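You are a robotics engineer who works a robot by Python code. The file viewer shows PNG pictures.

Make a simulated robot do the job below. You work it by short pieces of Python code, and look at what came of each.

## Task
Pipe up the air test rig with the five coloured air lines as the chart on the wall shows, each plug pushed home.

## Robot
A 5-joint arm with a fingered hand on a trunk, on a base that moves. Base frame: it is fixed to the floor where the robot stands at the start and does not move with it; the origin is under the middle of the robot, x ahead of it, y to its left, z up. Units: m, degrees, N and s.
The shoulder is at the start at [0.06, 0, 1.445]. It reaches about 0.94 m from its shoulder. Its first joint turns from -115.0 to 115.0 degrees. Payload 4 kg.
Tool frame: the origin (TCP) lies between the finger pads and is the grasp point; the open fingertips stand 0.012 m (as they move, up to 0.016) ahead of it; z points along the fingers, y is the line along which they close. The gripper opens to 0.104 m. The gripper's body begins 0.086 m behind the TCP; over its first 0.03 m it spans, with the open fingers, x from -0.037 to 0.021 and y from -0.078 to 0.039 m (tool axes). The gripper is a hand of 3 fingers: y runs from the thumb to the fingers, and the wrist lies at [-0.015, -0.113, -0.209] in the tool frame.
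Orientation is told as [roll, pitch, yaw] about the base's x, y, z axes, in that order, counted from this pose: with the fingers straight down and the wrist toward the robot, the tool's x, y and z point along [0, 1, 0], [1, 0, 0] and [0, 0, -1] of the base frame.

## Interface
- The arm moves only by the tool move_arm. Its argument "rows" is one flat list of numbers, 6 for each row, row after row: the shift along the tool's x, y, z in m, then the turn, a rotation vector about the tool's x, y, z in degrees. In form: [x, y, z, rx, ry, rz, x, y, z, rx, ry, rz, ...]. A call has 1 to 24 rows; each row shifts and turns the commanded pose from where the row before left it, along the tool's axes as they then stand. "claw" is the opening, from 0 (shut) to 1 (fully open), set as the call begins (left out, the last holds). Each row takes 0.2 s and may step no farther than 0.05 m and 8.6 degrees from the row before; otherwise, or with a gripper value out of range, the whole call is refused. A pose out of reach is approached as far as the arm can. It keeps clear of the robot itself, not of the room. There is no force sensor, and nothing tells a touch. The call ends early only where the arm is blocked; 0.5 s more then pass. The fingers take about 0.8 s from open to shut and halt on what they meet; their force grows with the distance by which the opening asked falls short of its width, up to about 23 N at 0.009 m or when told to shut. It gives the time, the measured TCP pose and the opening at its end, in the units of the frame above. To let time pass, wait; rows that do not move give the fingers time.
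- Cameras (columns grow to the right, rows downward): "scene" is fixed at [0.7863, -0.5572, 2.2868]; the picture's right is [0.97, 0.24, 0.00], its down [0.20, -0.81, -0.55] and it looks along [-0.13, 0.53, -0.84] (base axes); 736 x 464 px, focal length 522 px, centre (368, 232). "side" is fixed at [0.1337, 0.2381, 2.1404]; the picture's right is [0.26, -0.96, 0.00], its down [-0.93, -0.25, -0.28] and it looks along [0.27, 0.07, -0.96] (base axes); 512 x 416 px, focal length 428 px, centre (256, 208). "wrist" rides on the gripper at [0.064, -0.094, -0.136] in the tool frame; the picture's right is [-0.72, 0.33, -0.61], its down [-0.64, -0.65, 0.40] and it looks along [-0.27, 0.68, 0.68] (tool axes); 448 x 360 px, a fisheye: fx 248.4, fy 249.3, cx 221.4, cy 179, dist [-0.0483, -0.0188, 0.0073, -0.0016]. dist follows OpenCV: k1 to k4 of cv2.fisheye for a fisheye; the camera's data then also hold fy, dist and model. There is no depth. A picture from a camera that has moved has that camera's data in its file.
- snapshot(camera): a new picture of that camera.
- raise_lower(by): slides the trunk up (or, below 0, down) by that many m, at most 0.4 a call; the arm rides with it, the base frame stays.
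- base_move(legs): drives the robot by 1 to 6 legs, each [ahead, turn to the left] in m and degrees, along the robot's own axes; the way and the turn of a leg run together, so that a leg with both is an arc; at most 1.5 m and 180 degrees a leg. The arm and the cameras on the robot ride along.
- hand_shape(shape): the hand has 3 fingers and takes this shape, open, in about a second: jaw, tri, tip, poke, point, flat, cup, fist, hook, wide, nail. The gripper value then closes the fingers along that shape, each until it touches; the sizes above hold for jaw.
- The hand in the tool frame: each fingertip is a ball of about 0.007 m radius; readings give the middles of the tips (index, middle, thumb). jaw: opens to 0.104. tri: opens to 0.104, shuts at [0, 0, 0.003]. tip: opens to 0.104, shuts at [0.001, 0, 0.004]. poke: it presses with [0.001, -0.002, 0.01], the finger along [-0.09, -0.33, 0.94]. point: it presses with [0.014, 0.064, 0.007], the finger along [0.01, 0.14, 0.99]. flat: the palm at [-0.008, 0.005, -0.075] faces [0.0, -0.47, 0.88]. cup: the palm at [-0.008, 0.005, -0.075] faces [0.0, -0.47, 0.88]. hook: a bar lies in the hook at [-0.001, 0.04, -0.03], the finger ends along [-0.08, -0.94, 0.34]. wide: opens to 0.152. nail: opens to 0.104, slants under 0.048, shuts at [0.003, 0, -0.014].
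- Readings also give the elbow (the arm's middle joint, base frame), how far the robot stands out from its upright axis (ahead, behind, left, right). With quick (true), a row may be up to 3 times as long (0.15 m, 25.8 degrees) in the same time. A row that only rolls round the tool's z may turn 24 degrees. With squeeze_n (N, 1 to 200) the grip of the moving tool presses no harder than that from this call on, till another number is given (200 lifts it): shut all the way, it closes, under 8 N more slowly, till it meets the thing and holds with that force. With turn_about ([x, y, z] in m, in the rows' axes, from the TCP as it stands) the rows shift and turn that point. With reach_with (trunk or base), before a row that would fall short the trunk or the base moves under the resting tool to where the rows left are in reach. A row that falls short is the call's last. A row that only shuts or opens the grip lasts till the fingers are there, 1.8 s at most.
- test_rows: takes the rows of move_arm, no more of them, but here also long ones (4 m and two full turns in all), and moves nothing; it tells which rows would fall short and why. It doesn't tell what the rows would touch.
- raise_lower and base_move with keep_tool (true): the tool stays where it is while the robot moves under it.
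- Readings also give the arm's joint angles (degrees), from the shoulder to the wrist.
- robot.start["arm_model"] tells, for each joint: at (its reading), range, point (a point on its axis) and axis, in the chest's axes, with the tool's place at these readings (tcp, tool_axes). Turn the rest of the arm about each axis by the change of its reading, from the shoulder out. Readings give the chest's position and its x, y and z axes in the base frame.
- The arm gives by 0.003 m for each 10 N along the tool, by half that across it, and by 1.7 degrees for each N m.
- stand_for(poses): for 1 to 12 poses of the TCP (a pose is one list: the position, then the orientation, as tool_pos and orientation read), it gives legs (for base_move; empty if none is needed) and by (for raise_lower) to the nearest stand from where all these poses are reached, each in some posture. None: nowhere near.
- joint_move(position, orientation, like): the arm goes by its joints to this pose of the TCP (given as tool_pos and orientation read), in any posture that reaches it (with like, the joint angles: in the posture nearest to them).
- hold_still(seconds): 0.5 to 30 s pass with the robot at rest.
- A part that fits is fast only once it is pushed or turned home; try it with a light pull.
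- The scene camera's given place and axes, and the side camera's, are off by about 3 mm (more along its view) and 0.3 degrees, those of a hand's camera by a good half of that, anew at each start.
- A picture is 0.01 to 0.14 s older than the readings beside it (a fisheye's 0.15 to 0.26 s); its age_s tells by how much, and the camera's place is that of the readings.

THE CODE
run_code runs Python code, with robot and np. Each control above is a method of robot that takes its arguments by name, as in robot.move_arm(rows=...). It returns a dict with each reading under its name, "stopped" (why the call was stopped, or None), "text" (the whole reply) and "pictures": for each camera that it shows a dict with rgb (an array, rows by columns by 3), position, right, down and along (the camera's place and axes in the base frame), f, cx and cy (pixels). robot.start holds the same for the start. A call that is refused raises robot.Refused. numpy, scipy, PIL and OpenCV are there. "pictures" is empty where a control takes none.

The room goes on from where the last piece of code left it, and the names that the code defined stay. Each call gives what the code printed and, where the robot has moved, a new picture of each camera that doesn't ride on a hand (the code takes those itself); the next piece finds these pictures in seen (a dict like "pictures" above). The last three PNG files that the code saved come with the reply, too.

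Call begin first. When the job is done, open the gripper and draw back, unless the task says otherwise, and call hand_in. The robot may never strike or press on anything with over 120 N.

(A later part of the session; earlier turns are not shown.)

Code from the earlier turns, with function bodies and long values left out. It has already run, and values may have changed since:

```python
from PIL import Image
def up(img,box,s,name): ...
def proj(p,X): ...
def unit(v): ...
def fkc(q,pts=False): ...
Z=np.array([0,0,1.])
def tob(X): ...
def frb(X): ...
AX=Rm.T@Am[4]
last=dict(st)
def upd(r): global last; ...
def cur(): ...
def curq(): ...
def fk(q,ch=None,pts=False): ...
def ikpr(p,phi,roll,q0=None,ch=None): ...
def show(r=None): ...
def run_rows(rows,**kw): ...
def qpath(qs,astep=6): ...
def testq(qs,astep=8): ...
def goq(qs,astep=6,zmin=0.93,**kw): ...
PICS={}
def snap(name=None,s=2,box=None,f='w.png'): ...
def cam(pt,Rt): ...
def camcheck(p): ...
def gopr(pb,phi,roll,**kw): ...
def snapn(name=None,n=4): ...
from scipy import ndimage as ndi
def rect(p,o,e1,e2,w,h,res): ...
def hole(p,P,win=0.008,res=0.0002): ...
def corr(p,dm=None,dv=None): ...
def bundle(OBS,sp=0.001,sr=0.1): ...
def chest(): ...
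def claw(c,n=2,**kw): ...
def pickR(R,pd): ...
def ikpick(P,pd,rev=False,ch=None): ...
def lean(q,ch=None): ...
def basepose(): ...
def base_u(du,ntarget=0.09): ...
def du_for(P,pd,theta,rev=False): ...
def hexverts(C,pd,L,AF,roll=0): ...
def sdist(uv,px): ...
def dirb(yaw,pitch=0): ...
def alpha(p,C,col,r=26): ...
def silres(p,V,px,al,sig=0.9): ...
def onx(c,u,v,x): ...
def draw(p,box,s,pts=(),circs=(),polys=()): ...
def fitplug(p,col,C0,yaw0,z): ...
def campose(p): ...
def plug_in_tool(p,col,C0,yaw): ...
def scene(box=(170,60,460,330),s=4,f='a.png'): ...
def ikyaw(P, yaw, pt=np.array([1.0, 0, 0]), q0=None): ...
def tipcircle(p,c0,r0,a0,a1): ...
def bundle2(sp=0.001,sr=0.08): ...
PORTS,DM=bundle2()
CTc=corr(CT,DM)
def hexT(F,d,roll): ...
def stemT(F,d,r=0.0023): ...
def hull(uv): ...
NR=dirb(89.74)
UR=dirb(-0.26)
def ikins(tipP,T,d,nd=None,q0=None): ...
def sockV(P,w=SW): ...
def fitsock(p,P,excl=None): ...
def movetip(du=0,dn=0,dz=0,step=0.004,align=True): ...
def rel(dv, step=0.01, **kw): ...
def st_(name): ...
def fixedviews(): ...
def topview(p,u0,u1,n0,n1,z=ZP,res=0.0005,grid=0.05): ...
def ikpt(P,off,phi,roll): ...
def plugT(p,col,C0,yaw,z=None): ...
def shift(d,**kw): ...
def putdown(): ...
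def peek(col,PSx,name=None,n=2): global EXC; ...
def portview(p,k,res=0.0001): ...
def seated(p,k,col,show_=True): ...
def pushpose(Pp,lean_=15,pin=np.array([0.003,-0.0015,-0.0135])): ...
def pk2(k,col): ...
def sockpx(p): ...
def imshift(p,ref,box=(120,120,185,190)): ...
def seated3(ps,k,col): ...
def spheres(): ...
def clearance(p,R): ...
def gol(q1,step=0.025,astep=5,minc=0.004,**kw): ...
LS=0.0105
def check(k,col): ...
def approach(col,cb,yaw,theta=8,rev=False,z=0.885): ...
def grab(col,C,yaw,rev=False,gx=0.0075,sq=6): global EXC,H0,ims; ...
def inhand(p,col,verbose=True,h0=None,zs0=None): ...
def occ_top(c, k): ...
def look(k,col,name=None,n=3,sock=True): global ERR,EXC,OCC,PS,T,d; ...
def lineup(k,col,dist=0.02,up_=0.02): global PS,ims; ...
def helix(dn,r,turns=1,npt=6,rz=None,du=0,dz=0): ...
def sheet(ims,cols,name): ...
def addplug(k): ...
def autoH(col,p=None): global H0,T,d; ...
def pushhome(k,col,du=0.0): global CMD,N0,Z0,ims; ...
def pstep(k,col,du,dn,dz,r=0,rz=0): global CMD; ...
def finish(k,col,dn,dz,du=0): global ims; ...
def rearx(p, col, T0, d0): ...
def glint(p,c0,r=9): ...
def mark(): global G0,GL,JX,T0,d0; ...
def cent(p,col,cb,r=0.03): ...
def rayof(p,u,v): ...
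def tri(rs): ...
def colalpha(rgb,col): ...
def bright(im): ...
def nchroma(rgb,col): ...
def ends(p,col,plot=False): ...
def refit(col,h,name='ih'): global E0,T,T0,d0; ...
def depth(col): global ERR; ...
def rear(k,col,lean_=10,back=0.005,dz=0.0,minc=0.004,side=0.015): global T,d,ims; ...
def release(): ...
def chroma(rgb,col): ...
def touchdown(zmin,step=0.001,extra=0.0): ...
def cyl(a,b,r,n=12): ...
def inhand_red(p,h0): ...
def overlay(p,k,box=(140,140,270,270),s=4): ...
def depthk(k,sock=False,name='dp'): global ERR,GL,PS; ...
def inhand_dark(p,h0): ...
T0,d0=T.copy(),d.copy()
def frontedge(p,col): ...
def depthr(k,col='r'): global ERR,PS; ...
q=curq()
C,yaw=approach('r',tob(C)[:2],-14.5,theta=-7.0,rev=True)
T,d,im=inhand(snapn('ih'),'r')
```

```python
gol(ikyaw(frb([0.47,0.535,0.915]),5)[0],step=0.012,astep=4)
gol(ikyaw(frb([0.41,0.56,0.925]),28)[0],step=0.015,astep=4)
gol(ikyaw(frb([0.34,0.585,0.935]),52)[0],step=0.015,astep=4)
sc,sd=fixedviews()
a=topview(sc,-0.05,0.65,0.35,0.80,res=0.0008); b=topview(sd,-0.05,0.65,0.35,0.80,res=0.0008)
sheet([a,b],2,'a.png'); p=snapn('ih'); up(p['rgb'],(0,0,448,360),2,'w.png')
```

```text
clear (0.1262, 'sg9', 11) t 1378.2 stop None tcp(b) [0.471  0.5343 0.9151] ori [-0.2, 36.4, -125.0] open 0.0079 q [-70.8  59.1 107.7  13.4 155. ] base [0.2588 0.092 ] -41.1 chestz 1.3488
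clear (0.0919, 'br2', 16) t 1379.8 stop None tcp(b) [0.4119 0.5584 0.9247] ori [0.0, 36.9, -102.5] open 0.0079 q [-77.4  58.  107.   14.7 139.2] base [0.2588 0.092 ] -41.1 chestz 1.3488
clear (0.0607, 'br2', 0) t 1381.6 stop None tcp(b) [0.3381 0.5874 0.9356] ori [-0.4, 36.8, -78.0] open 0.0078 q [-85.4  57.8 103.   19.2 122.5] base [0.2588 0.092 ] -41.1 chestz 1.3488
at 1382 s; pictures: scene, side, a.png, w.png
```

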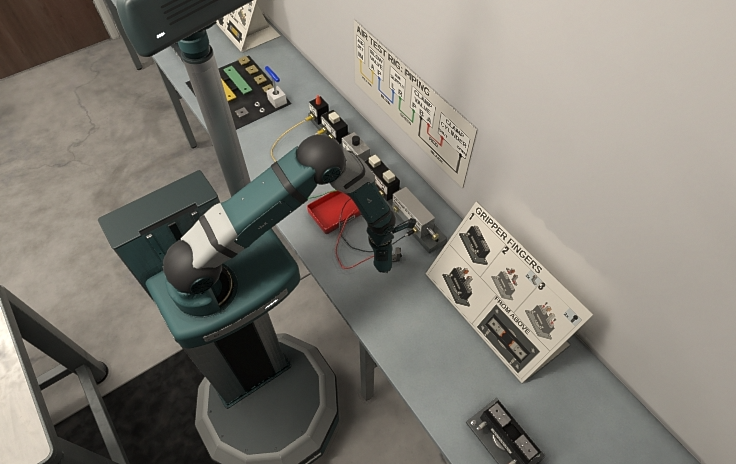

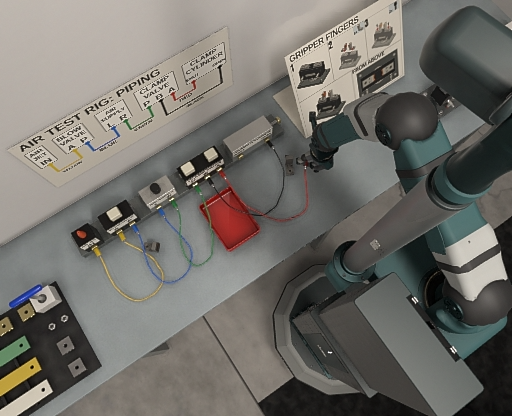

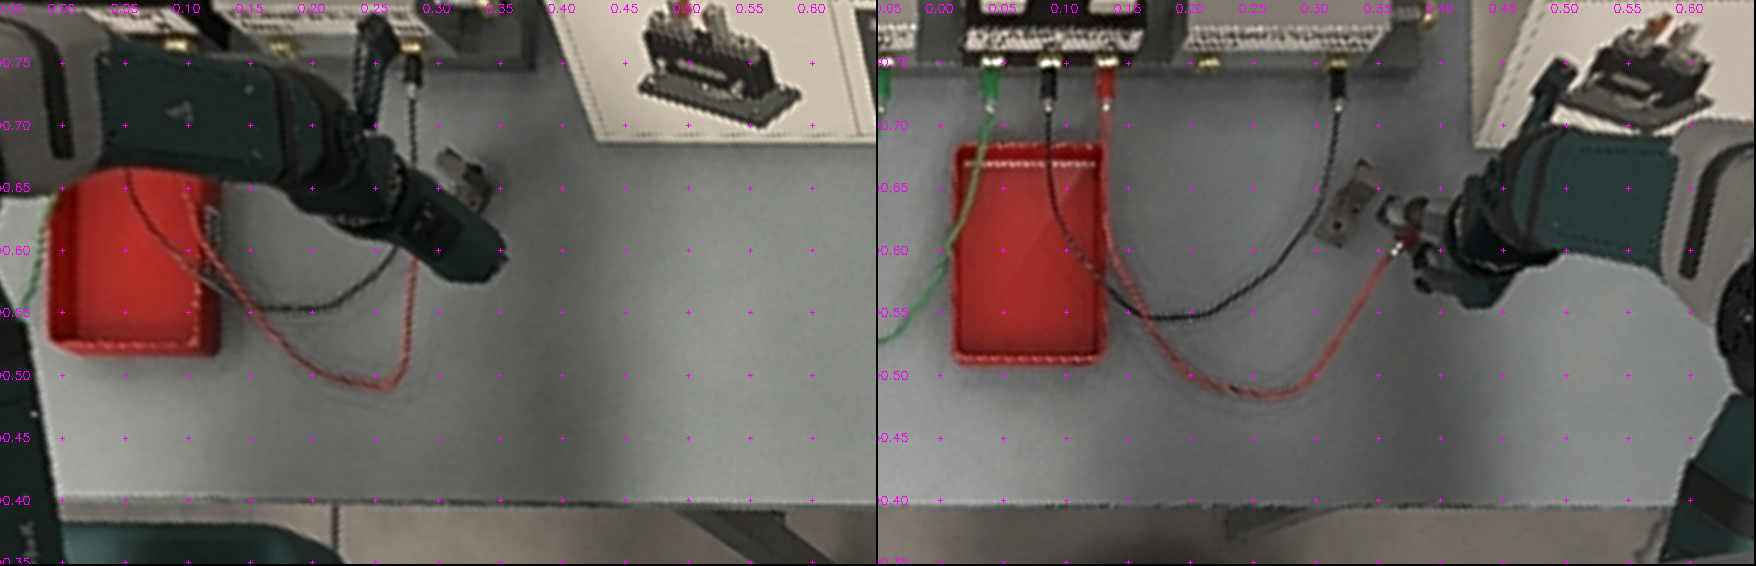

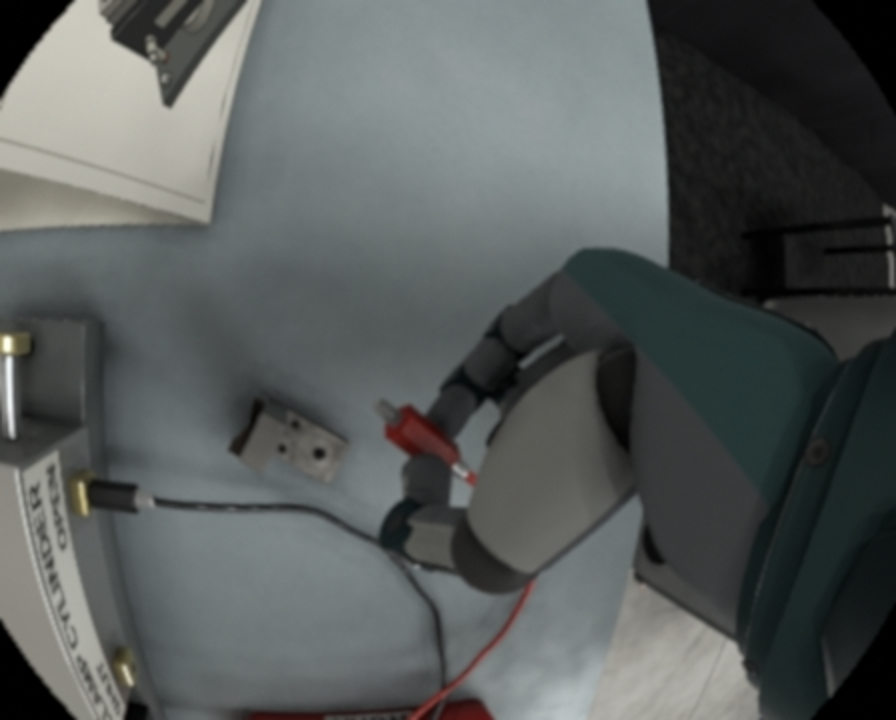

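```python
upd(robot.base_move(legs=[[-0.086,0]],keep_tool=True)); show()
gol(ikyaw(frb([0.255,0.615,0.935]),75)[0],step=0.015,astep=4)
gol(ikyaw(frb([0.205,0.675,0.92]),90)[0],step=0.012,astep=4); upd(robot.hold_still(seconds=0.5))
hs=[]
for i in range(3):
    hs.append(autoH('r')); upd(robot.hold_still(seconds=0.5))
print(hs)
T,d,im=inhand(snapn('ih',4),'r'); Image.fromarray(bright(im)).save('b.png')
up(PICS['ih']['rgb'],(0,0,448,360),2,'w.png')
for dist in (0.025,0.012,0,-0.006):
    q=ikins(PORTS[8]-NR*dist,T,d); print(dist,clearance(*fk(q)),q.round(1),q[1:4].sum())
```

```text
t 1383.9 stop None tcp(b) [0.338  0.5863 0.9357] ori [-0.4, 36.7, -78.3] open 0.0078 q [-74.9  58.9  99.8  21.4 112.2] base [0.1729 0.0933] -41.1 chestz 1.3468
clear (0.0374, 'br2', 14) t 1385.4 stop None tcp(b) [0.2559 0.6145 0.9354] ori [-0.5, 36.9, -55.5] open 0.0077 q [-84.   60.9  94.3  24.8  98.4] base [0.1732 0.0933] -41.1 chestz 1.3468
clear (0.0302, 'br2', 14) t 1387.1 stop None tcp(b) [0.2041 0.6754 0.9183] ori [-0.6, 36.9, -41.0] open 0.0077 q [-89.5  70.1  75.3  34.7  89.4] base [0.1732 0.0934] -41.1 chestz 1.3468
nn [0.0821 0.9939 0.0735] auto H0 -0.093
nn [ 0.06    0.9982 -0.0043] auto H0 -0.056
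nn [ 0.06    0.9982 -0.0043] auto H0 -0.051
[np.float64(-0.09262846210807767), np.float64(-0.056290274543541234), np.float64(-0.05066097883655249)]
inhand x [ 0.0203 -0.0044 -0.0138 -0.0792 -0.0283 24.7559] tip [ 0.0308 -0.0066 -0.0146] h -0.070 cost 20.4
0.025 (0.028, 'p9', 3) [-89.9  75.5  68.7  39.8  92.3] 184.01946242543562
0.012 (0.0257, 'p9', 3) [-89.9  77.4  64.3  42.4  92.3] 184.01945922434777
0 (0.0186, 'cyl', 3) [-89.9  79.3  59.9  44.9  92.3] 184.01945646384522
-0.006 (0.0126, 'cyl', 3) [-89.9  80.3  57.5  46.2  92.3] 184.01945514785177
at 1389 s; pictures: scene, side, b.png, w.png
```

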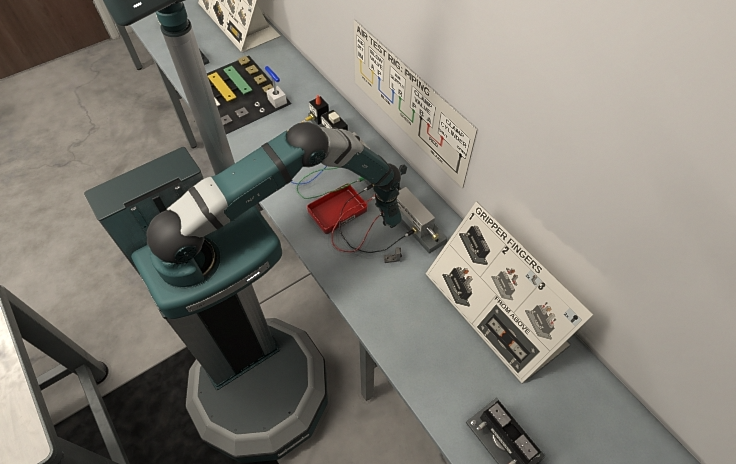

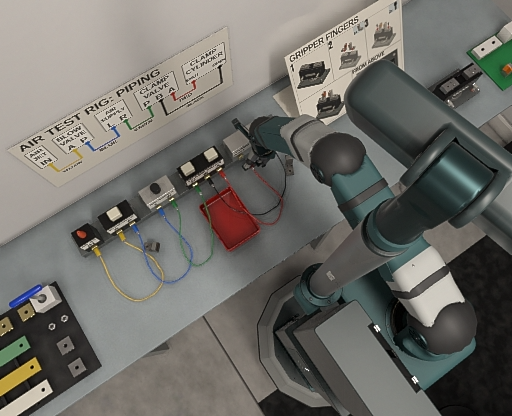

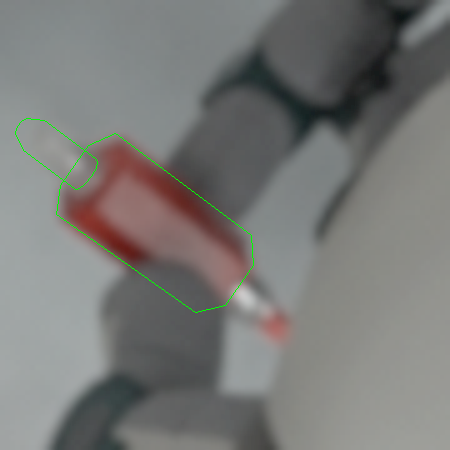

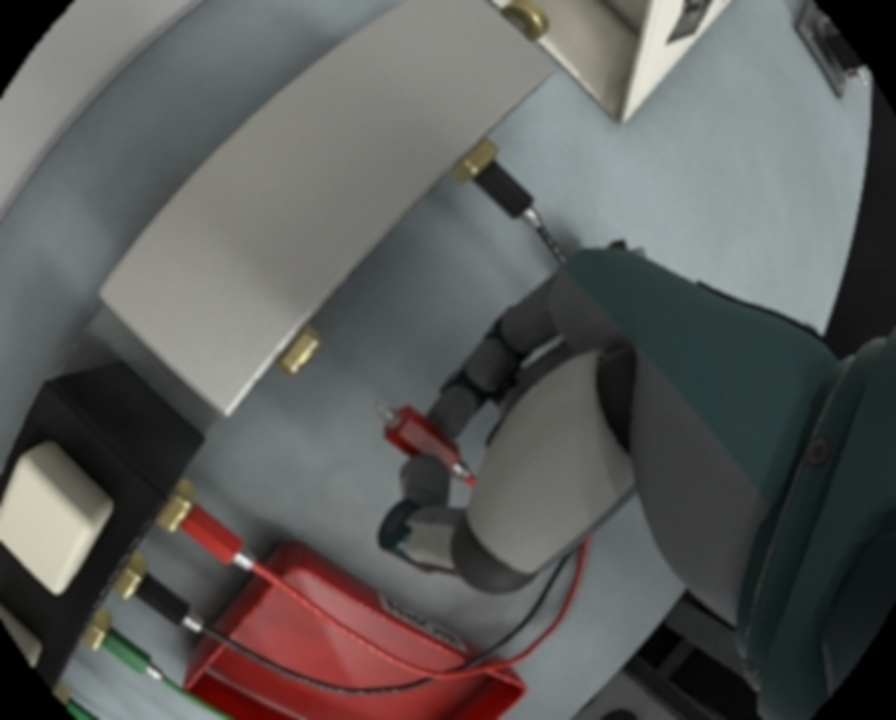

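```python
H0=-0.065
T,d,im=inhand(PICS['ih'],'r'); mark(); FE0=frontedge(PICS['ih'],'r'); print(FE0)
Ps,x=fitsock(PICS['ih'],PORTS[8]); print('sock here',x*1e3)
PS=PORTS[8].copy(); ims=[]
gol(ikins(PORTS[8]-NR*0.035+Z*0.012,T,d),step=0.01); gol(ikins(PORTS[8]-NR*0.035,T,d),step=0.008); upd(robot.hold_still(seconds=0.5))
def sockview(k):
    p=snapn('dp',3); Ps,x=fitsock(p,PORTS[k]); t,R=campose(p); tk=fk(curq())[0]
    print('sock',(x*1e3).round(1),'cam-fk',(tob(t)-tob(tk))*1e3,'cur-fk',(tob(cur()[0])-tob(tk))*1e3,'tip-sock',np.array([(t+R@T-Ps)@UR,(t+R@T-Ps)@NR,(t+R@T-Ps)[2]])*1e3)
    c=corr(p,DM); F=T0-d0*LS
    return bright(draw(p,(120,125,260,265),4,polys=[hull(proj(CTc,hexT(F,d0,25))),hull(proj(CTc,stemT(F,d0))),hull(proj(c,sockV(Ps)))],pts=[proj(c,Ps)]))
ims.append(sockview(8))
movetip(0,0.008,0); ims.append(sockview(8))
movetip(0,0.006,0); ims.append(sockview(8))
sheet(ims,3,'a.png')
```

```text
inhand x [ 0.0203 -0.0044 -0.0138 -0.0761 -0.0243 24.8074] tip [ 0.0308 -0.0065 -0.0145] h -0.065 cost 20.4
glint [228.5922 234.1106] 157.94804112921042 [-1.0651 -0.7559]
0.0006999999999999472
sock here [ 0.1994 -0.4095 16.4931]
clear (0.0371, 'p9', 14) t 1390.0 stop None tcp(b) [0.2019 0.6623 0.904 ] ori [-5.1, 36.7, -46.2] open 0.0084 q [-89.8  72.1  73.8  37.7  92.3] base [0.1732 0.0934] -41.1 chestz 1.3468
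clear (0.0324, 'p9', 3) t 1390.8 stop None tcp(b) [0.2   0.662 0.891] ori [-5.1, 36.7, -46.1] open 0.0084 q [-89.9  74.2  72.1  37.4  92.3] base [0.1732 0.0934] -41.1 chestz 1.3468
sock [-1.6 -0.7 16.5] cam-fk [-0.4573  1.294   0.2196] cur-fk [0. 0. 0.] tip-sock [  0.7271 -33.3498   0.1431]
sock [-0.2  0.5 15.9] cam-fk [ 0.7403  2.3381 -0.1333] cur-fk [ 0.  0. -0.] tip-sock [  0.2471 -26.0947   0.5371]
sock [-0.1 -0.2 15.5] cam-fk [ 1.9379  1.4282 -0.1977] cur-fk [0. 0. 0.] tip-sock [ -0.1827 -19.2012  -0.2879]
at 1394 s; pictures: scene, side, a.png
```

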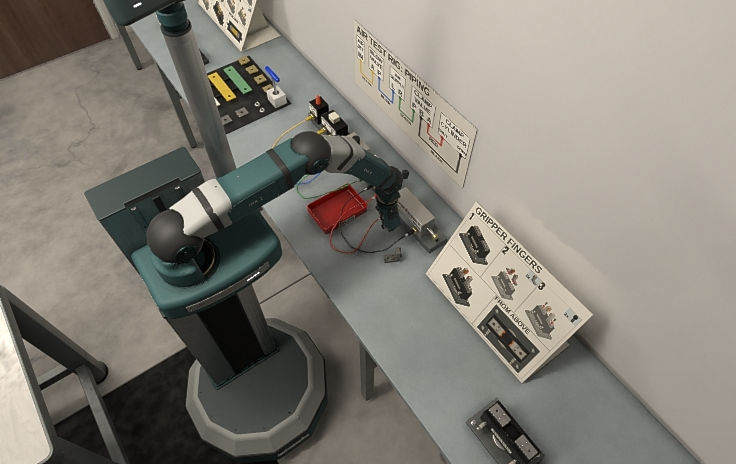

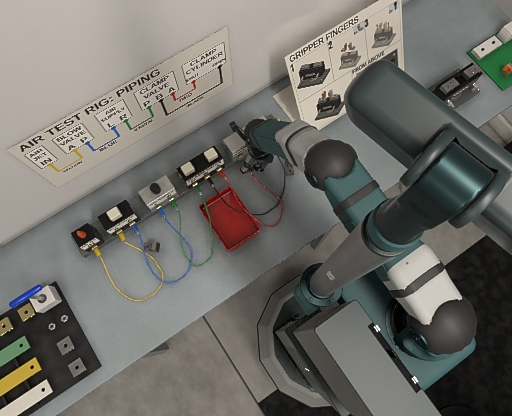

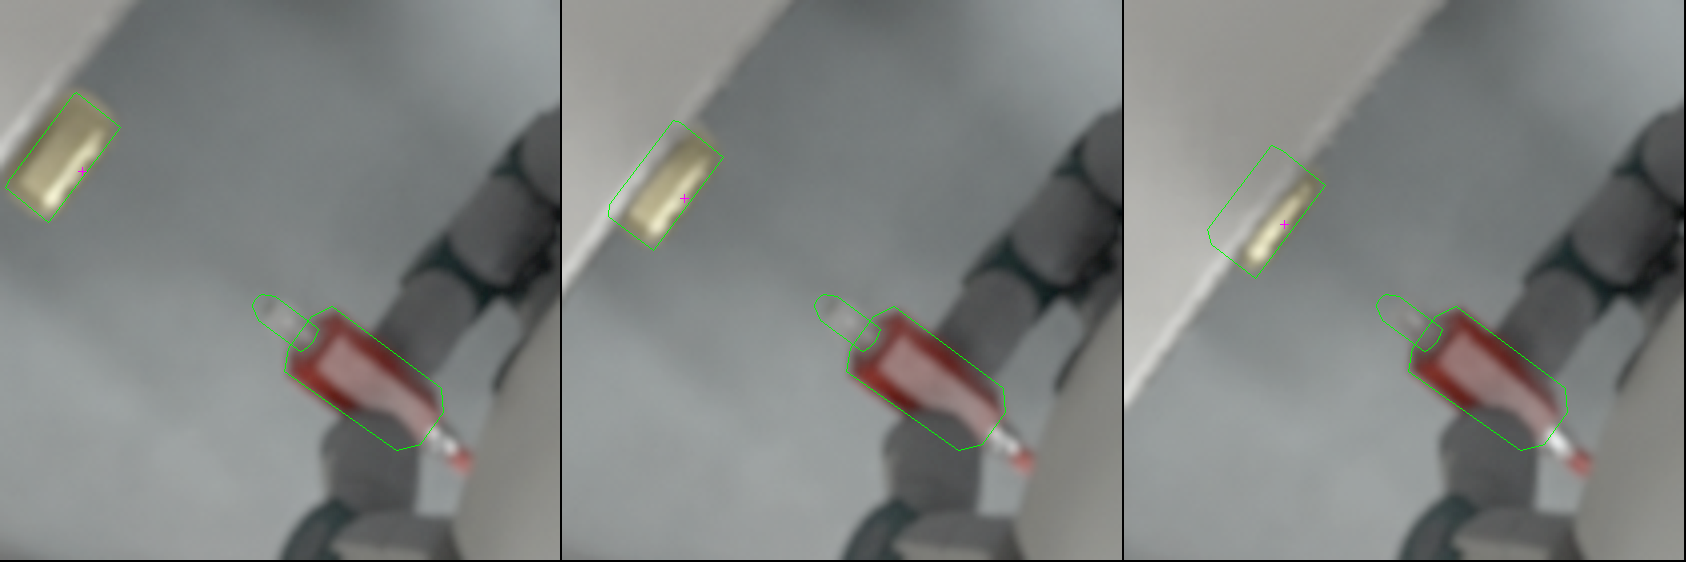

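```python
PS=PORTS[8]+UR*(-0.0003)+NR*(-0.0002)
PICS['ih']=PICS['dp']; mark(); ims=[]
movetip(0,0.015,0.0010); ims.append(depthk(8))
movetip(-0.5*ERR[0],-ERR[1]-0.0005,0.5*(0.001-ERR[2])); ims.append(depthk(8))
helix(0.002,0.0007,rz=0.0012); ims.append(depthk(8))
helix(0.0015,0.0007,rz=0.0012); ims.append(depthk(8))
sheet(ims,4,'a.png')
```

```text
glint [227.6214 234.8424] 203.0928200249015 [-1.0651 -0.7559]
slid -0.4 lat 0.1 (201) tip [-0.8 -6.8  0.5] tcp [199.6 690.5 891.8] ft [  4.    7.1 -13.5   3.3 -15.5 -14.7] (0.0254, 'cyl')
slid -0.4 lat 0.1 (208) tip [-0.7 -0.2  0.4] tcp [199.7 697.1 891.7] ft [  4.    7.1 -13.5   3.3 -15.5 -14.7] (0.0196, 'cyl')
slid -0.8 lat 0.1 (200) tip [-0.6  2.2  0.2] tcp [199.9 699.9 891.4] ft [  4.    7.1 -13.5   3.3 -15.5 -14.7] (0.0162, 'cyl')
slid -1.5 lat 0.3 (198) tip [-0.6  2.1  0.3] tcp [199.8 700.5 891.5] ft [  4.    7.1 -13.5   3.3 -15.5 -14.7] (0.015, 'cyl')
at 1401 s; pictures: scene, side, a.png
```

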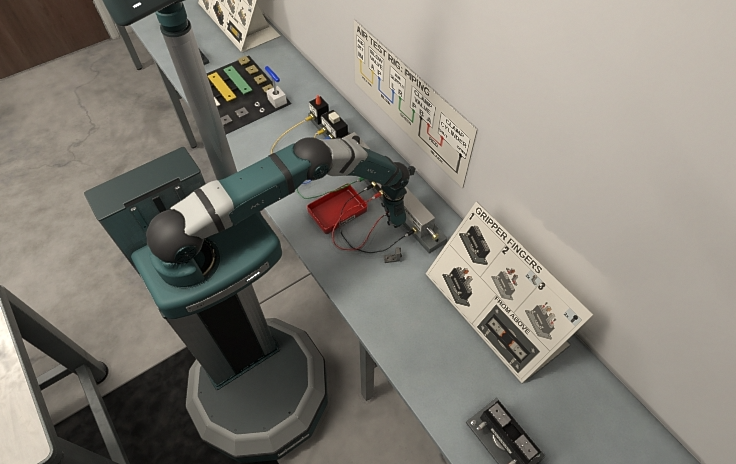

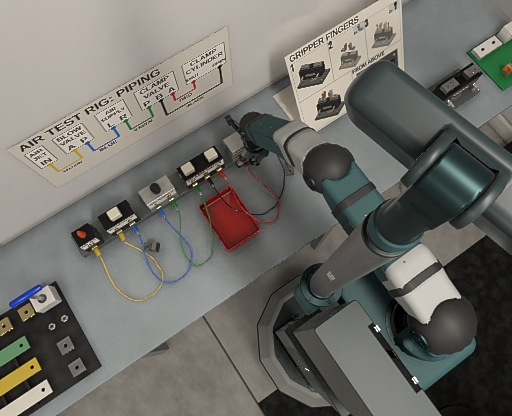

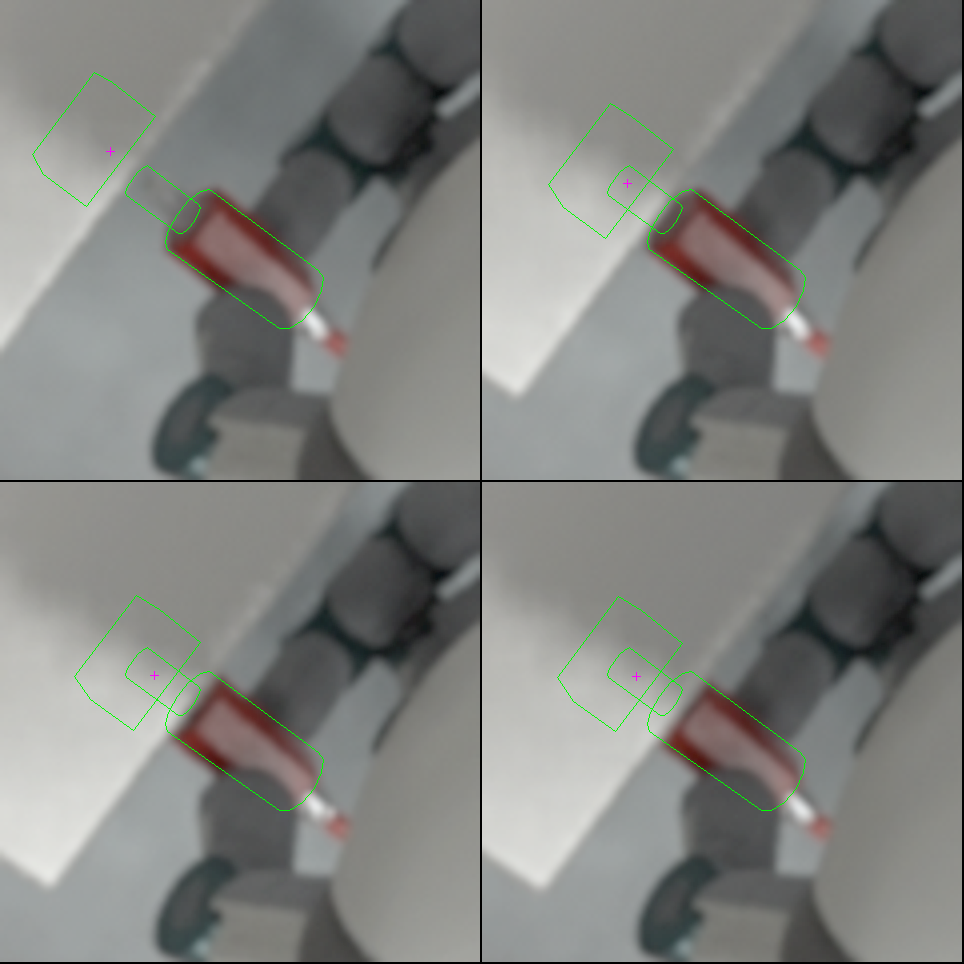

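```python
ims=[]
helix(0.0,0.001,rz=0.0015,dz=0.0012,du=0.0003); ims.append(depthk(8))
helix(0.0007,0.001,rz=0.0015,dz=0.0008); ims.append(depthk(8))
sheet(ims,4,'a.png')
```

```text
slid -1.2 lat 0.2 (161) tip [-0.4  2.2  0.3] tcp [200.  700.3 891.6] ft [  4.    7.1 -13.5   3.3 -15.5 -14.7] (0.0151, 'cyl')
slid -3.7 lat -0.5 (223) tip [-0.3  0.2  3. ] tcp [200.2 700.8 894.3] ft [  4.7   7.1 -14.4   2.  -16.2 -14.5] (0.0145, 'cyl')
at 1405 s; pictures: scene, side, a.png
```

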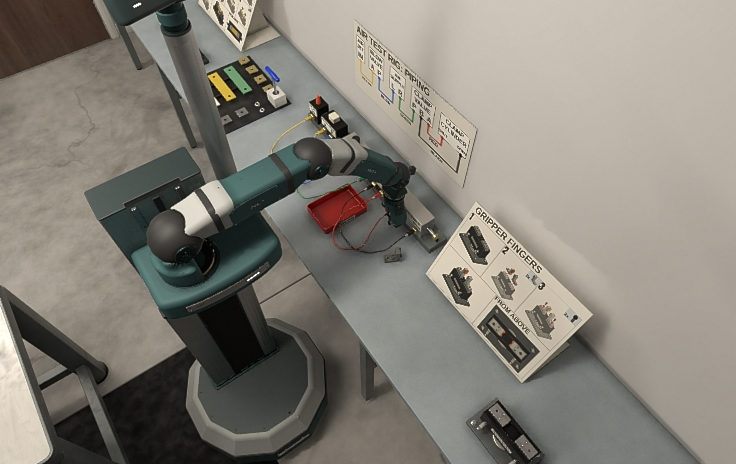

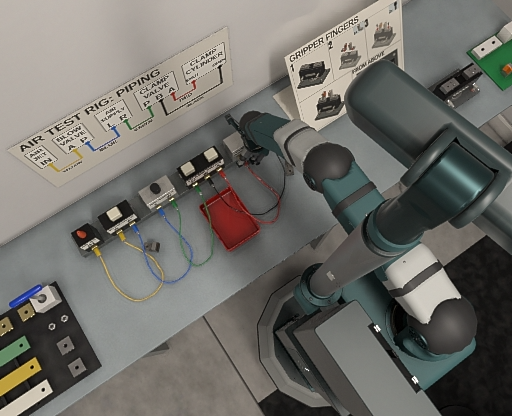

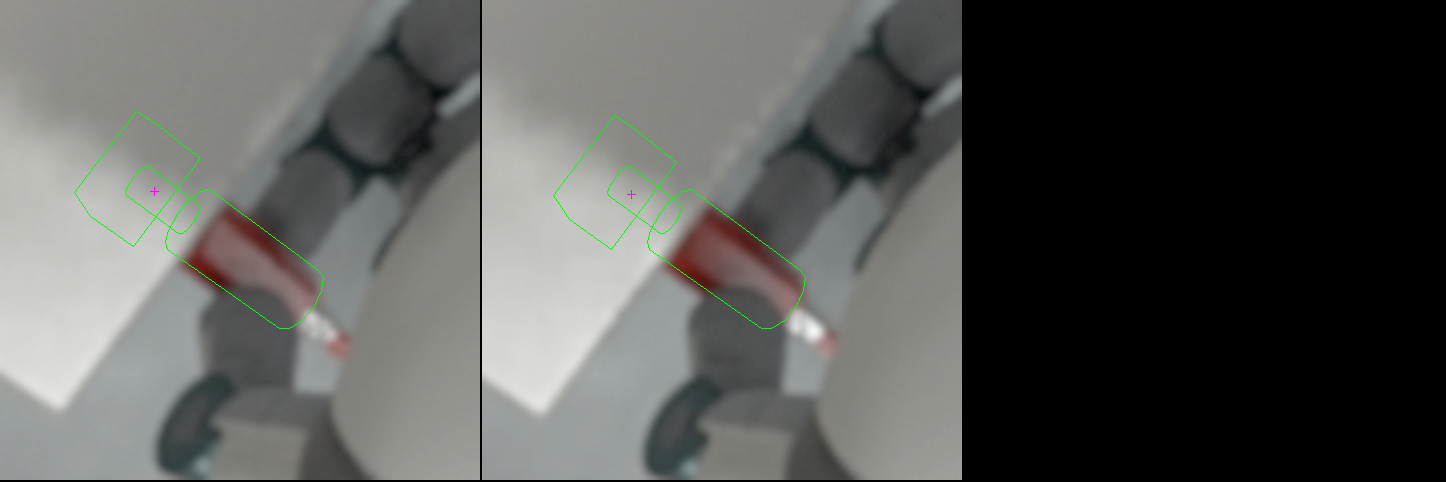

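```python
def ferr(p):
    F=T0-d0*LS; ss=np.arange(-0.040,-0.018,0.0001); ey=unit(np.cross(AX,d0)); ch=nchroma(p['rgb'],'r'); prof=0
    for oy in (-0.001,0,0.001):
        uv=proj(CTc,F+ss[:,None]*d0+ey*oy-AX*0.001); prof=prof+ndi.map_coordinates(ch,[uv[:,1],uv[:,0]],order=1)/3
    return ss,prof
def hosepos(p):
    ch=ndi.gaussian_filter(chroma(p['rgb'],'r'),0.6); F=T0-d0*LS
    ss,prof=ferr(p); i0=np.argmin(ndi.gaussian_filter1d(prof,8)[60:170])+60; lo=prof[i0]
    a=prof[:i0]; hi=a.max(); j=np.where(a>(lo+hi)/2)[0][-1]; b=prof[i0:]; k=i0+np.argmax(b>(lo+b[-30:].mean())/2)
    return np.array([ss[j],ss[k]])
HP0=hosepos(PICS['ih']); print(HP0*1e3,hosepos(PICS['dp'])*1e3)
def depth8(k=8):
    p=snapn('dp',3); s=hosepos(p)-HP0; t,R=campose(p); Tn=T0+d0*s.mean(); tip=0.5*(t+R@Tn+cur()[0]+cur()[1]@Tn)
    print('slid',(s*1e3).round(1),'tip',(np.array([(tip-PS)@UR,(tip-PS)@NR,tip[2]-PS[2]])*1e3).round(1),'tcp',(tob(0.5*(t+cur()[0]))*1e3).round(1),'ft',(np.array(last['fingertips'])[[0,2]].ravel()*1e3).round(1),clearance(*cur())[:2])
    return overlay(p,k,(150,155,270,275))
ims=[depth8()]
claw(0.0,n=2,squeeze_n=10)
helix(0.001,0.001,rz=0.0015); ims.append(depth8())
helix(0.001,0.001,rz=0.0015); ims.append(depth8())
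sheet(ims,4,'a.png')
```

```text
[-32.3 -25.8] [-34.4 -27.4]
slid [-2.1 -1.7] tip [-0.3  2.   2.9] tcp [200.2 700.8 894.3] ft [  4.7   7.1 -14.4   2.  -16.2 -14.5] (0.0145, 'cyl')
slid [-1.3 -1. ] tip [-0.4  4.2  3.3] tcp [200.1 702.2 894.5] ft [  3.5   7.2 -12.7   2.8 -14.3 -15.1] (0.0131, 'cyl')
slid [-1.9 -1.8] tip [-0.2  4.4  3.7] tcp [200.2 703.2 895. ] ft [  3.5   7.2 -12.7   2.8 -14.3 -15.1] (0.013, 'cyl')
at 1410 s; pictures: scene, side, a.png
```

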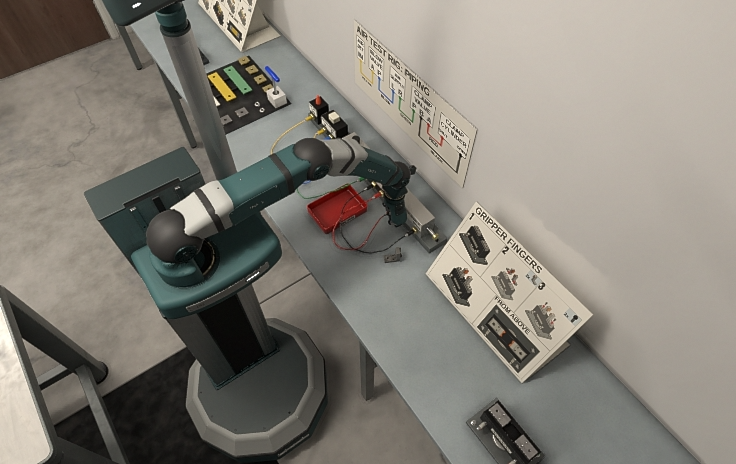

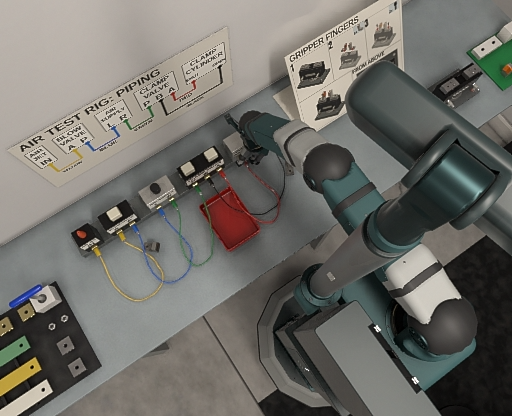

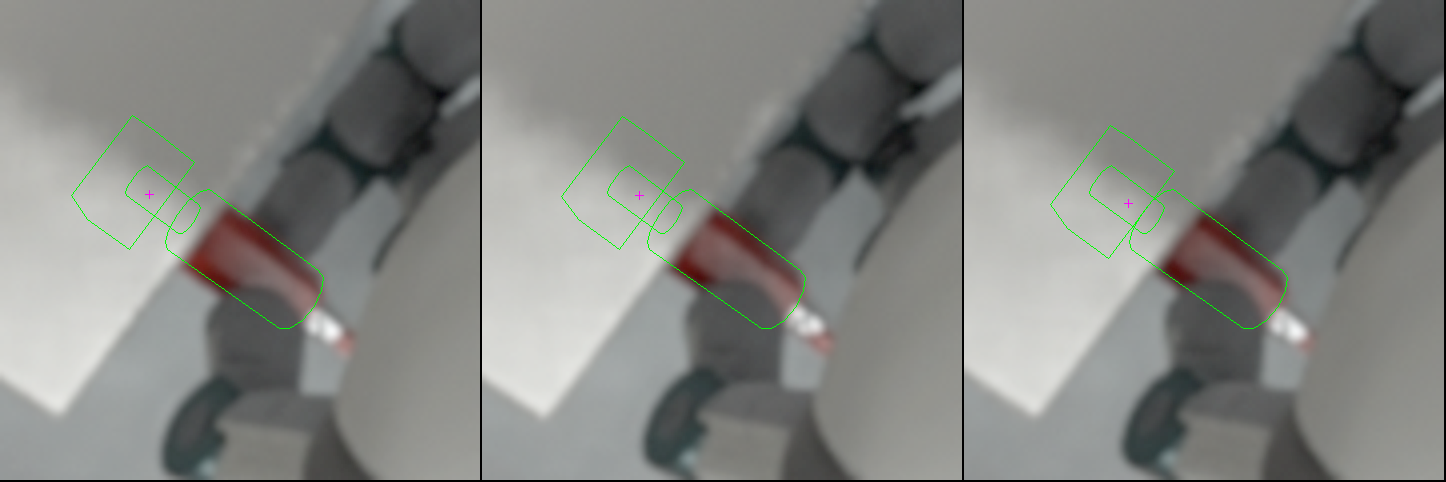

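```python
ims=[]
helix(0.001,0.001,rz=0.0015,dz=-0.0005); ims.append(depth8())
helix(0.001,0.001,rz=0.0015); ims.append(depth8())
sheet(ims,4,'a.png')
```

```text
slid [-1.8 -1.8] tip [-0.2  4.3  2. ] tcp [200.2 703.  893.2] ft [  3.5   7.2 -12.7   2.  -15.4 -14.4] (0.0122, 'cyl')
slid [-2. -2.] tip [-0.4  5.4  1.7] tcp [200.1 704.4 893. ] ft [  3.5   7.2 -12.7   2.  -15.4 -14.4] (0.0113, 'cyl')
at 1414 s; pictures: scene, side, a.png
```

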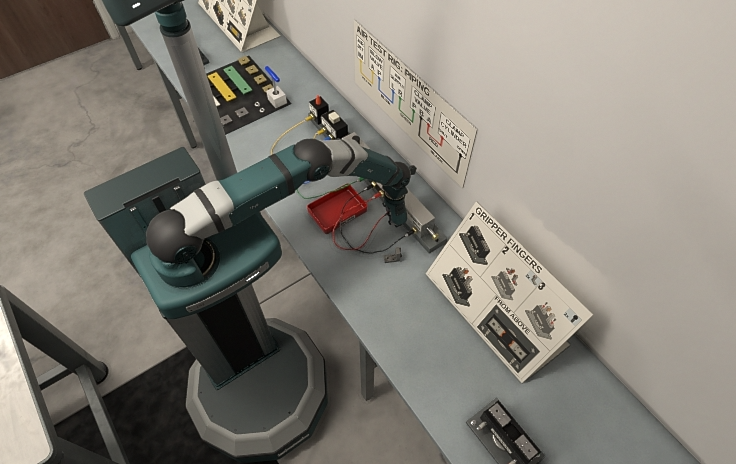

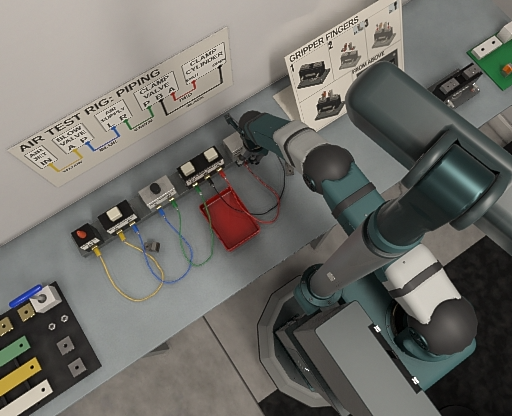

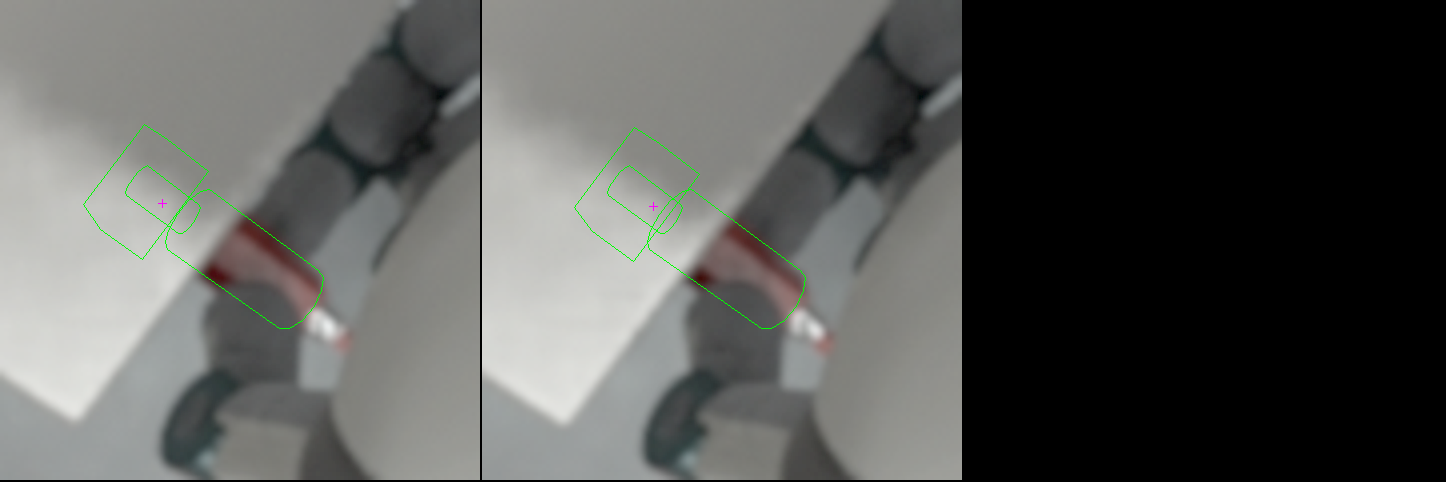

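```python
ims=[]
helix(0.001,0.001,rz=0.0015,dz=0.0003); ims.append(depth8())
helix(0.0007,0.001,rz=0.0015); ims.append(depth8())
sheet(ims,4,'a.png')
```

```text
slid [-2.6 -2.4] tip [0.1 6.  2.3] tcp [200.5 705.4 893.5] ft [  3.5   7.2 -12.7   2.  -15.4 -14.4] (0.0101, 'cyl')
slid [-2.7 -2.8] tip [0.2 6.3 1.8] tcp [200.6 706.  893. ] ft [  3.5   7.2 -12.7   2.  -15.4 -14.4] (0.0095, 'cyl')
at 1419 s; pictures: scene, side, a.png
```

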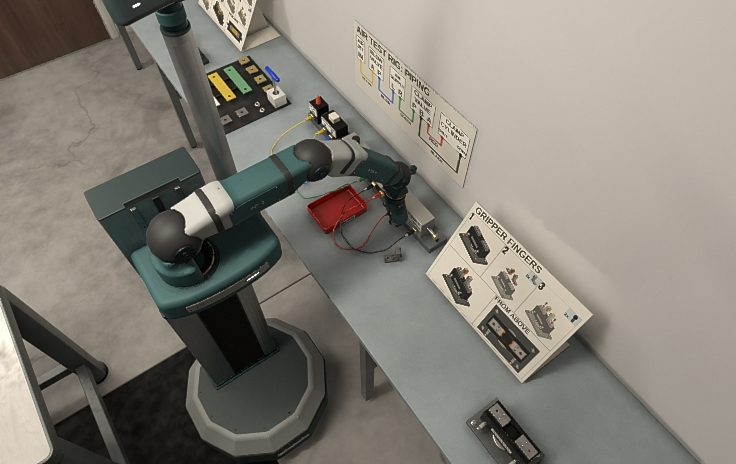

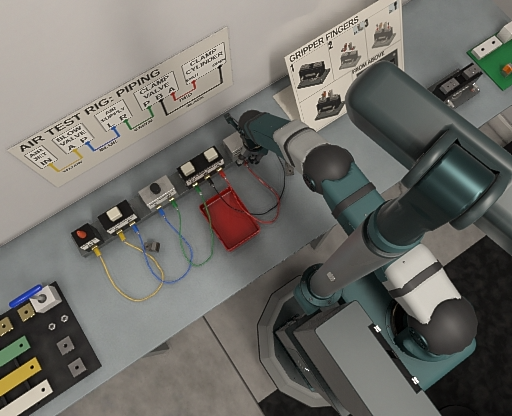

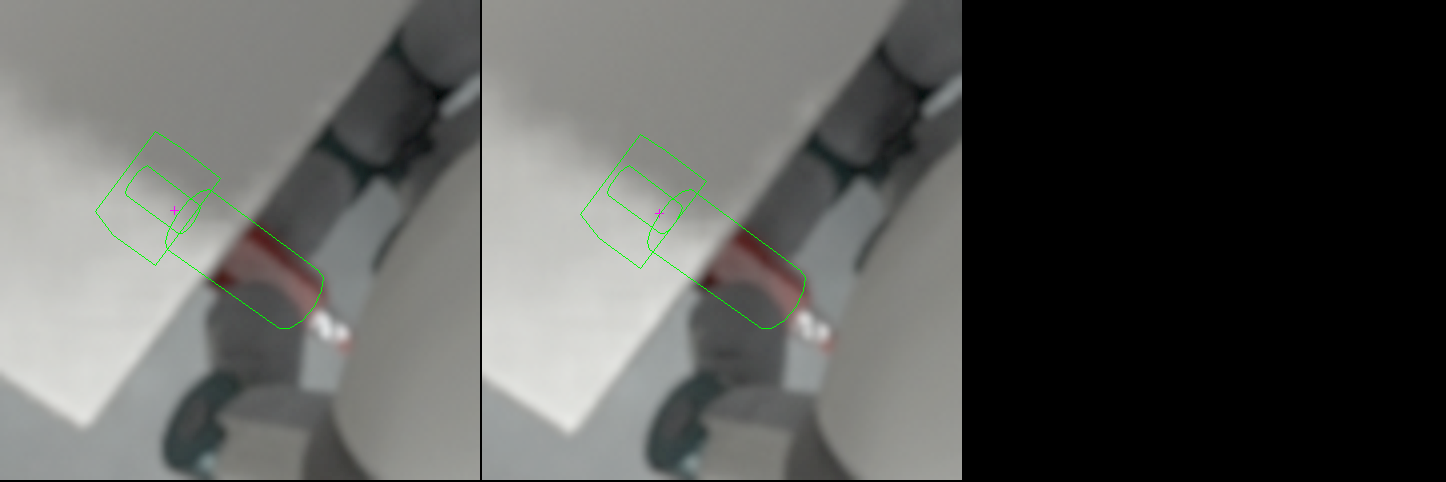

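```python
movetip(0,-0.003,-0.0005,align=False); release()
a=check(8,'r'); sheet([a],1,'a.png')
for lean_ in [5,8]:
    Pf=PORTS[8]-NR*(0.0045+0.024+0.0045)+0.0005*Z
    q,_,_=pushpose(Pf,lean_); print(lean_,clearance(*fk(q)),q)
    q,_,_=pushpose(Pf+0.01*UR+0.021*Z,lean_); print(lean_,clearance(*fk(q)),q)
```

```text
clear (0.0328, 'p9', 14) t 1423.9 stop None tcp(b) [0.2146 0.6656 0.9483] ori [-0.5, 37.0, -40.9] open 0.0227 q [-88.4  64.6  80.8  34.7  88.2] base [0.1731 0.0933] -41.1 chestz 1.3483
gap 4.4 lat -0.5 yaw -0.8 sock [-0.5769 -0.8174 15.9984]
5 (0.0247, 'cyl', 3) [-90.0416  73.6712  73.1552  28.1804  89.8063]
5 (0.0179, 'p9', 14) [-89.0556  70.6028  75.4333  28.9698  88.8166]
8 (0.0249, 'plate', 14) [-90.0415  72.6597  76.2964  23.0508  89.8049]
8 (0.018, 'p9', 14) [-89.0554  69.5796  78.5421  23.8835  88.8091]
at 1424 s; pictures: scene, side, a.png
```

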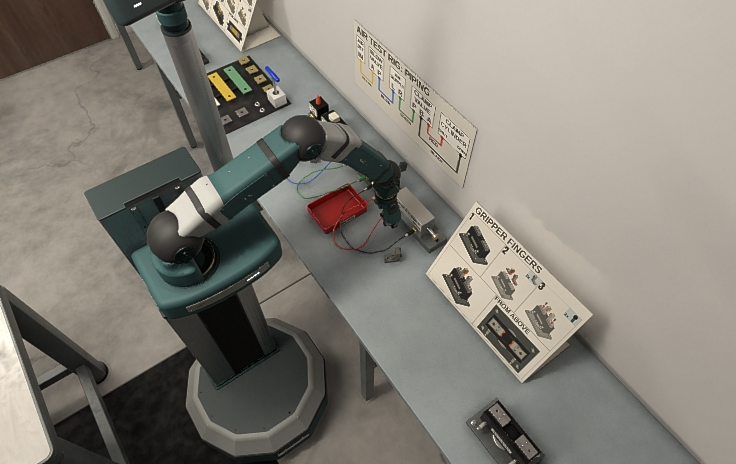

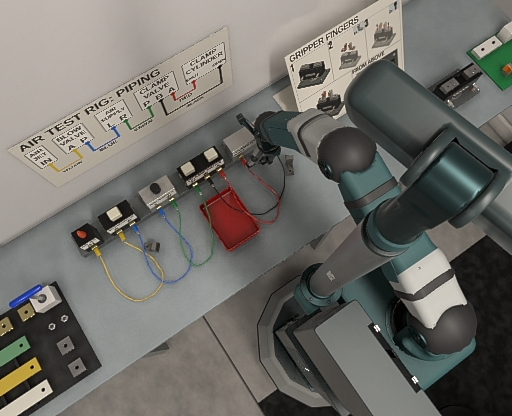

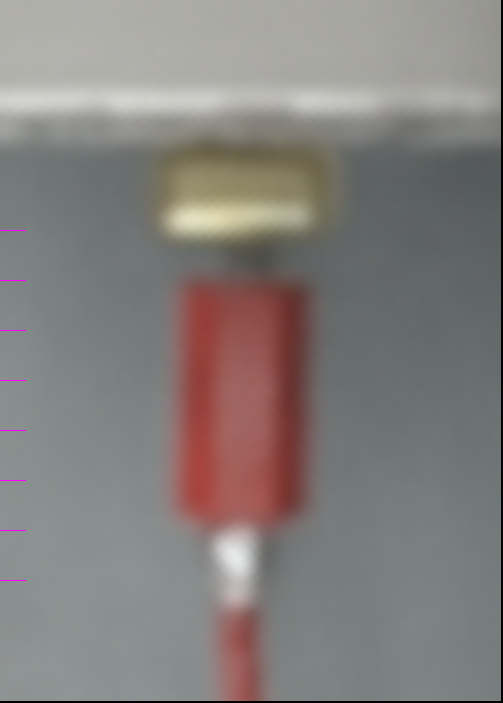

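```python
rear(8,'r',lean_=8,back=0.0045,dz=0.0005,minc=0.004,side=0.010)
sheet(ims,3,'a.png')
```

```text
clear (0.0213, 'p9', 14) t 1425.4 stop None tcp(b) [0.209  0.6823 0.9238] ori [9.5, 36.4, -34.5] open 0.0227 q [-89.   67.   82.9  22.2  88.6] base [0.1731 0.0933] -41.1 chestz 1.3483
gap 4.6 lat -0.7 yaw -1.3 sock [-0.5095 -1.437  16.6087]
clear (0.02, 'p9', 14) t 1426.6 stop None tcp(b) [0.2066 0.6895 0.913 ] ori [9.5, 36.5, -34.5] open 0.0227 q [-89.2  69.3  79.6  23.1  88.9] base [0.1731 0.0933] -41.1 chestz 1.3483
clear (0.0231, 'p9', 14) t 1427.7 stop None tcp(b) [0.1959 0.6948 0.8926] ori [9.5, 36.5, -34.6] open 0.0227 q [-90.3  72.8  76.3  23.   89.9] base [0.1731 0.0933] -41.1 chestz 1.3483
gap 4.6 lat -0.7 yaw -0.2 sock [ 0.9527 -1.3435 16.4549]
   ft [  2.3  18.4 -12.3   1.5 -18.2 -14.3] 0.0227 tcp [198.5107 694.0811 892.3917] None
pin err [ 0.0003 -0.0012  0.0005]
gap 4.7 lat -0.7 yaw -0.6 sock [-0.1048 -0.6266 16.7159]
   ft [  2.3  18.4 -12.3   1.5 -18.2 -14.3] 0.0227 tcp [197.9912 693.3377 895.2002] None
at 1429 s; pictures: scene, side, a.png
```

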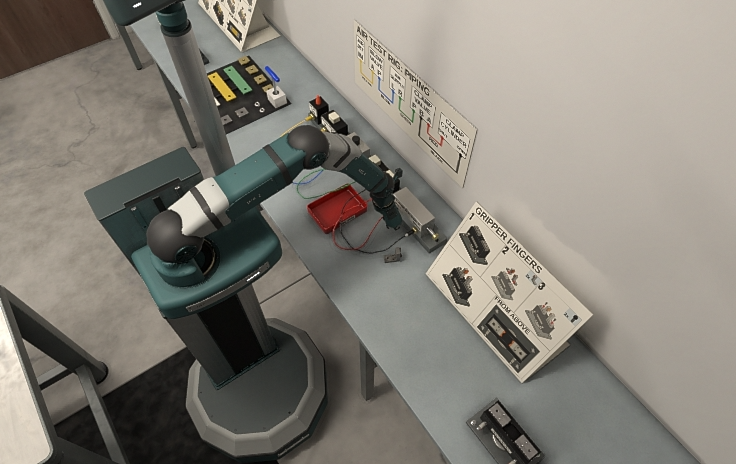

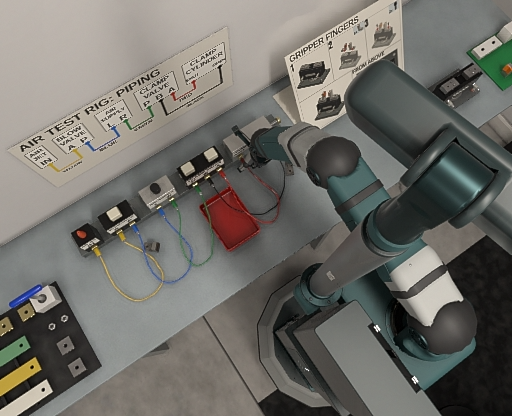

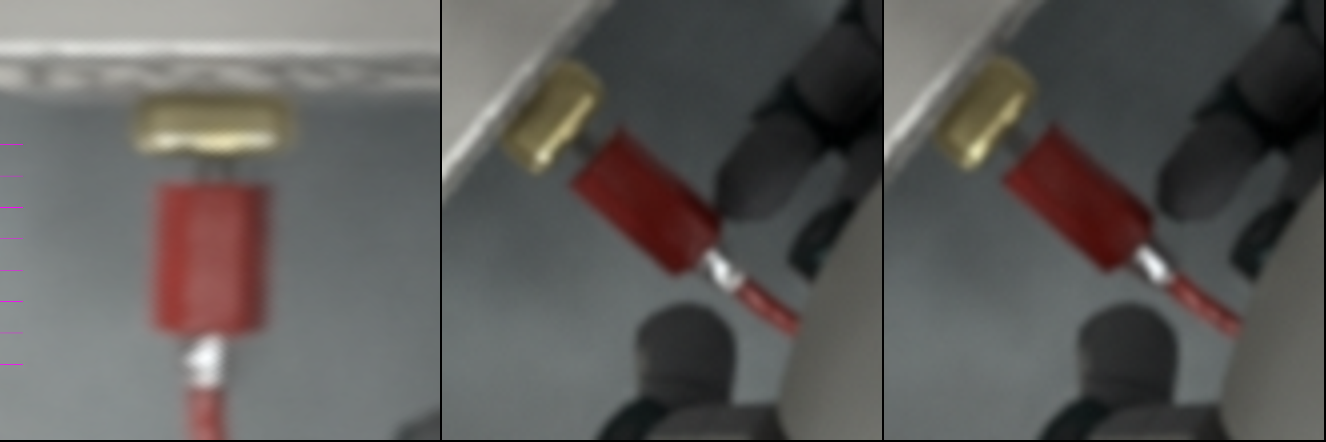

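```python
g=pushhome(8,'r',du=0.0003); sheet(ims,4,'a.png')
```

```text
gap 4.8 lat -1.2 yaw -1.5 sock [-1.351  -0.9544 16.3979]
   ft [  4.1   6.1 -13.7   3.8 -11.  -16.3] 0.002 tcp [197.3606 691.9878 893.2716] None
gap 4.7 lat -1.4 yaw -1.3 sock [-1.2349 -1.0812 16.5699]
   ft [  4.1   6.1 -13.7   1.5 -11.7 -15.9] 0.0026 tcp [197.1866 692.3126 893.5249] None
   cmd [0.3 2.  0.7] defl n 1.6 z 0.5
gap 4.5 lat -1.4 yaw -1.7 sock [-0.5317 -1.607  16.3884]
   ft [  3.9   6.6 -12.8   1.5 -11.7 -15.9] 0.002 tcp [198.2452 692.157  894.0174] None
   cmd [0.3 4.  1.4] defl n 3.4 z 1.3
gap 2.8 lat -1.2 yaw -3.5 sock [ 0.0854 -0.6259 16.2522]
   ft [  5.7   7.2 -13.2   2.8  -9.6 -16.3] 0.0004 tcp [198.5195 695.1145 895.5681] None
   cmd [0.3 6.  2.1] defl n 3.9 z 1.7
gap 1.0 lat -1.1 yaw -3.2 sock [ 0.1671 -0.0051 16.8495]
   ft [  6.6   7.5 -12.1   4.7  -9.6 -16.5] 0.0005 tcp [198.8177 694.0815 895.7057] None
   cmd [0.3 6.  4.1] defl n 4.2 z 2.7
gap 0.5 lat -1.1 yaw -1.9 sock [-0.2318  0.0219 16.7653]
   ft [  5.3   6.4 -12.6   3.1 -10.  -16.1] 0.0004 tcp [198.9608 694.4842 893.1954] None
   cmd [0.3 7.  1.1] defl n 4.9 z 1.1
gap 0.3 lat -0.9 yaw -2.4 sock [-0.4149  0.9067 16.3318]
   ft [  6.2   6.3 -11.8   3.1 -10.  -16.1] 0.0003 tcp [198.8389 695.576  894.5069] None
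   cmd [0.3 8.  4.1] defl n 5.0 z 3.7
at 1438 s; pictures: scene, side, a.png
```

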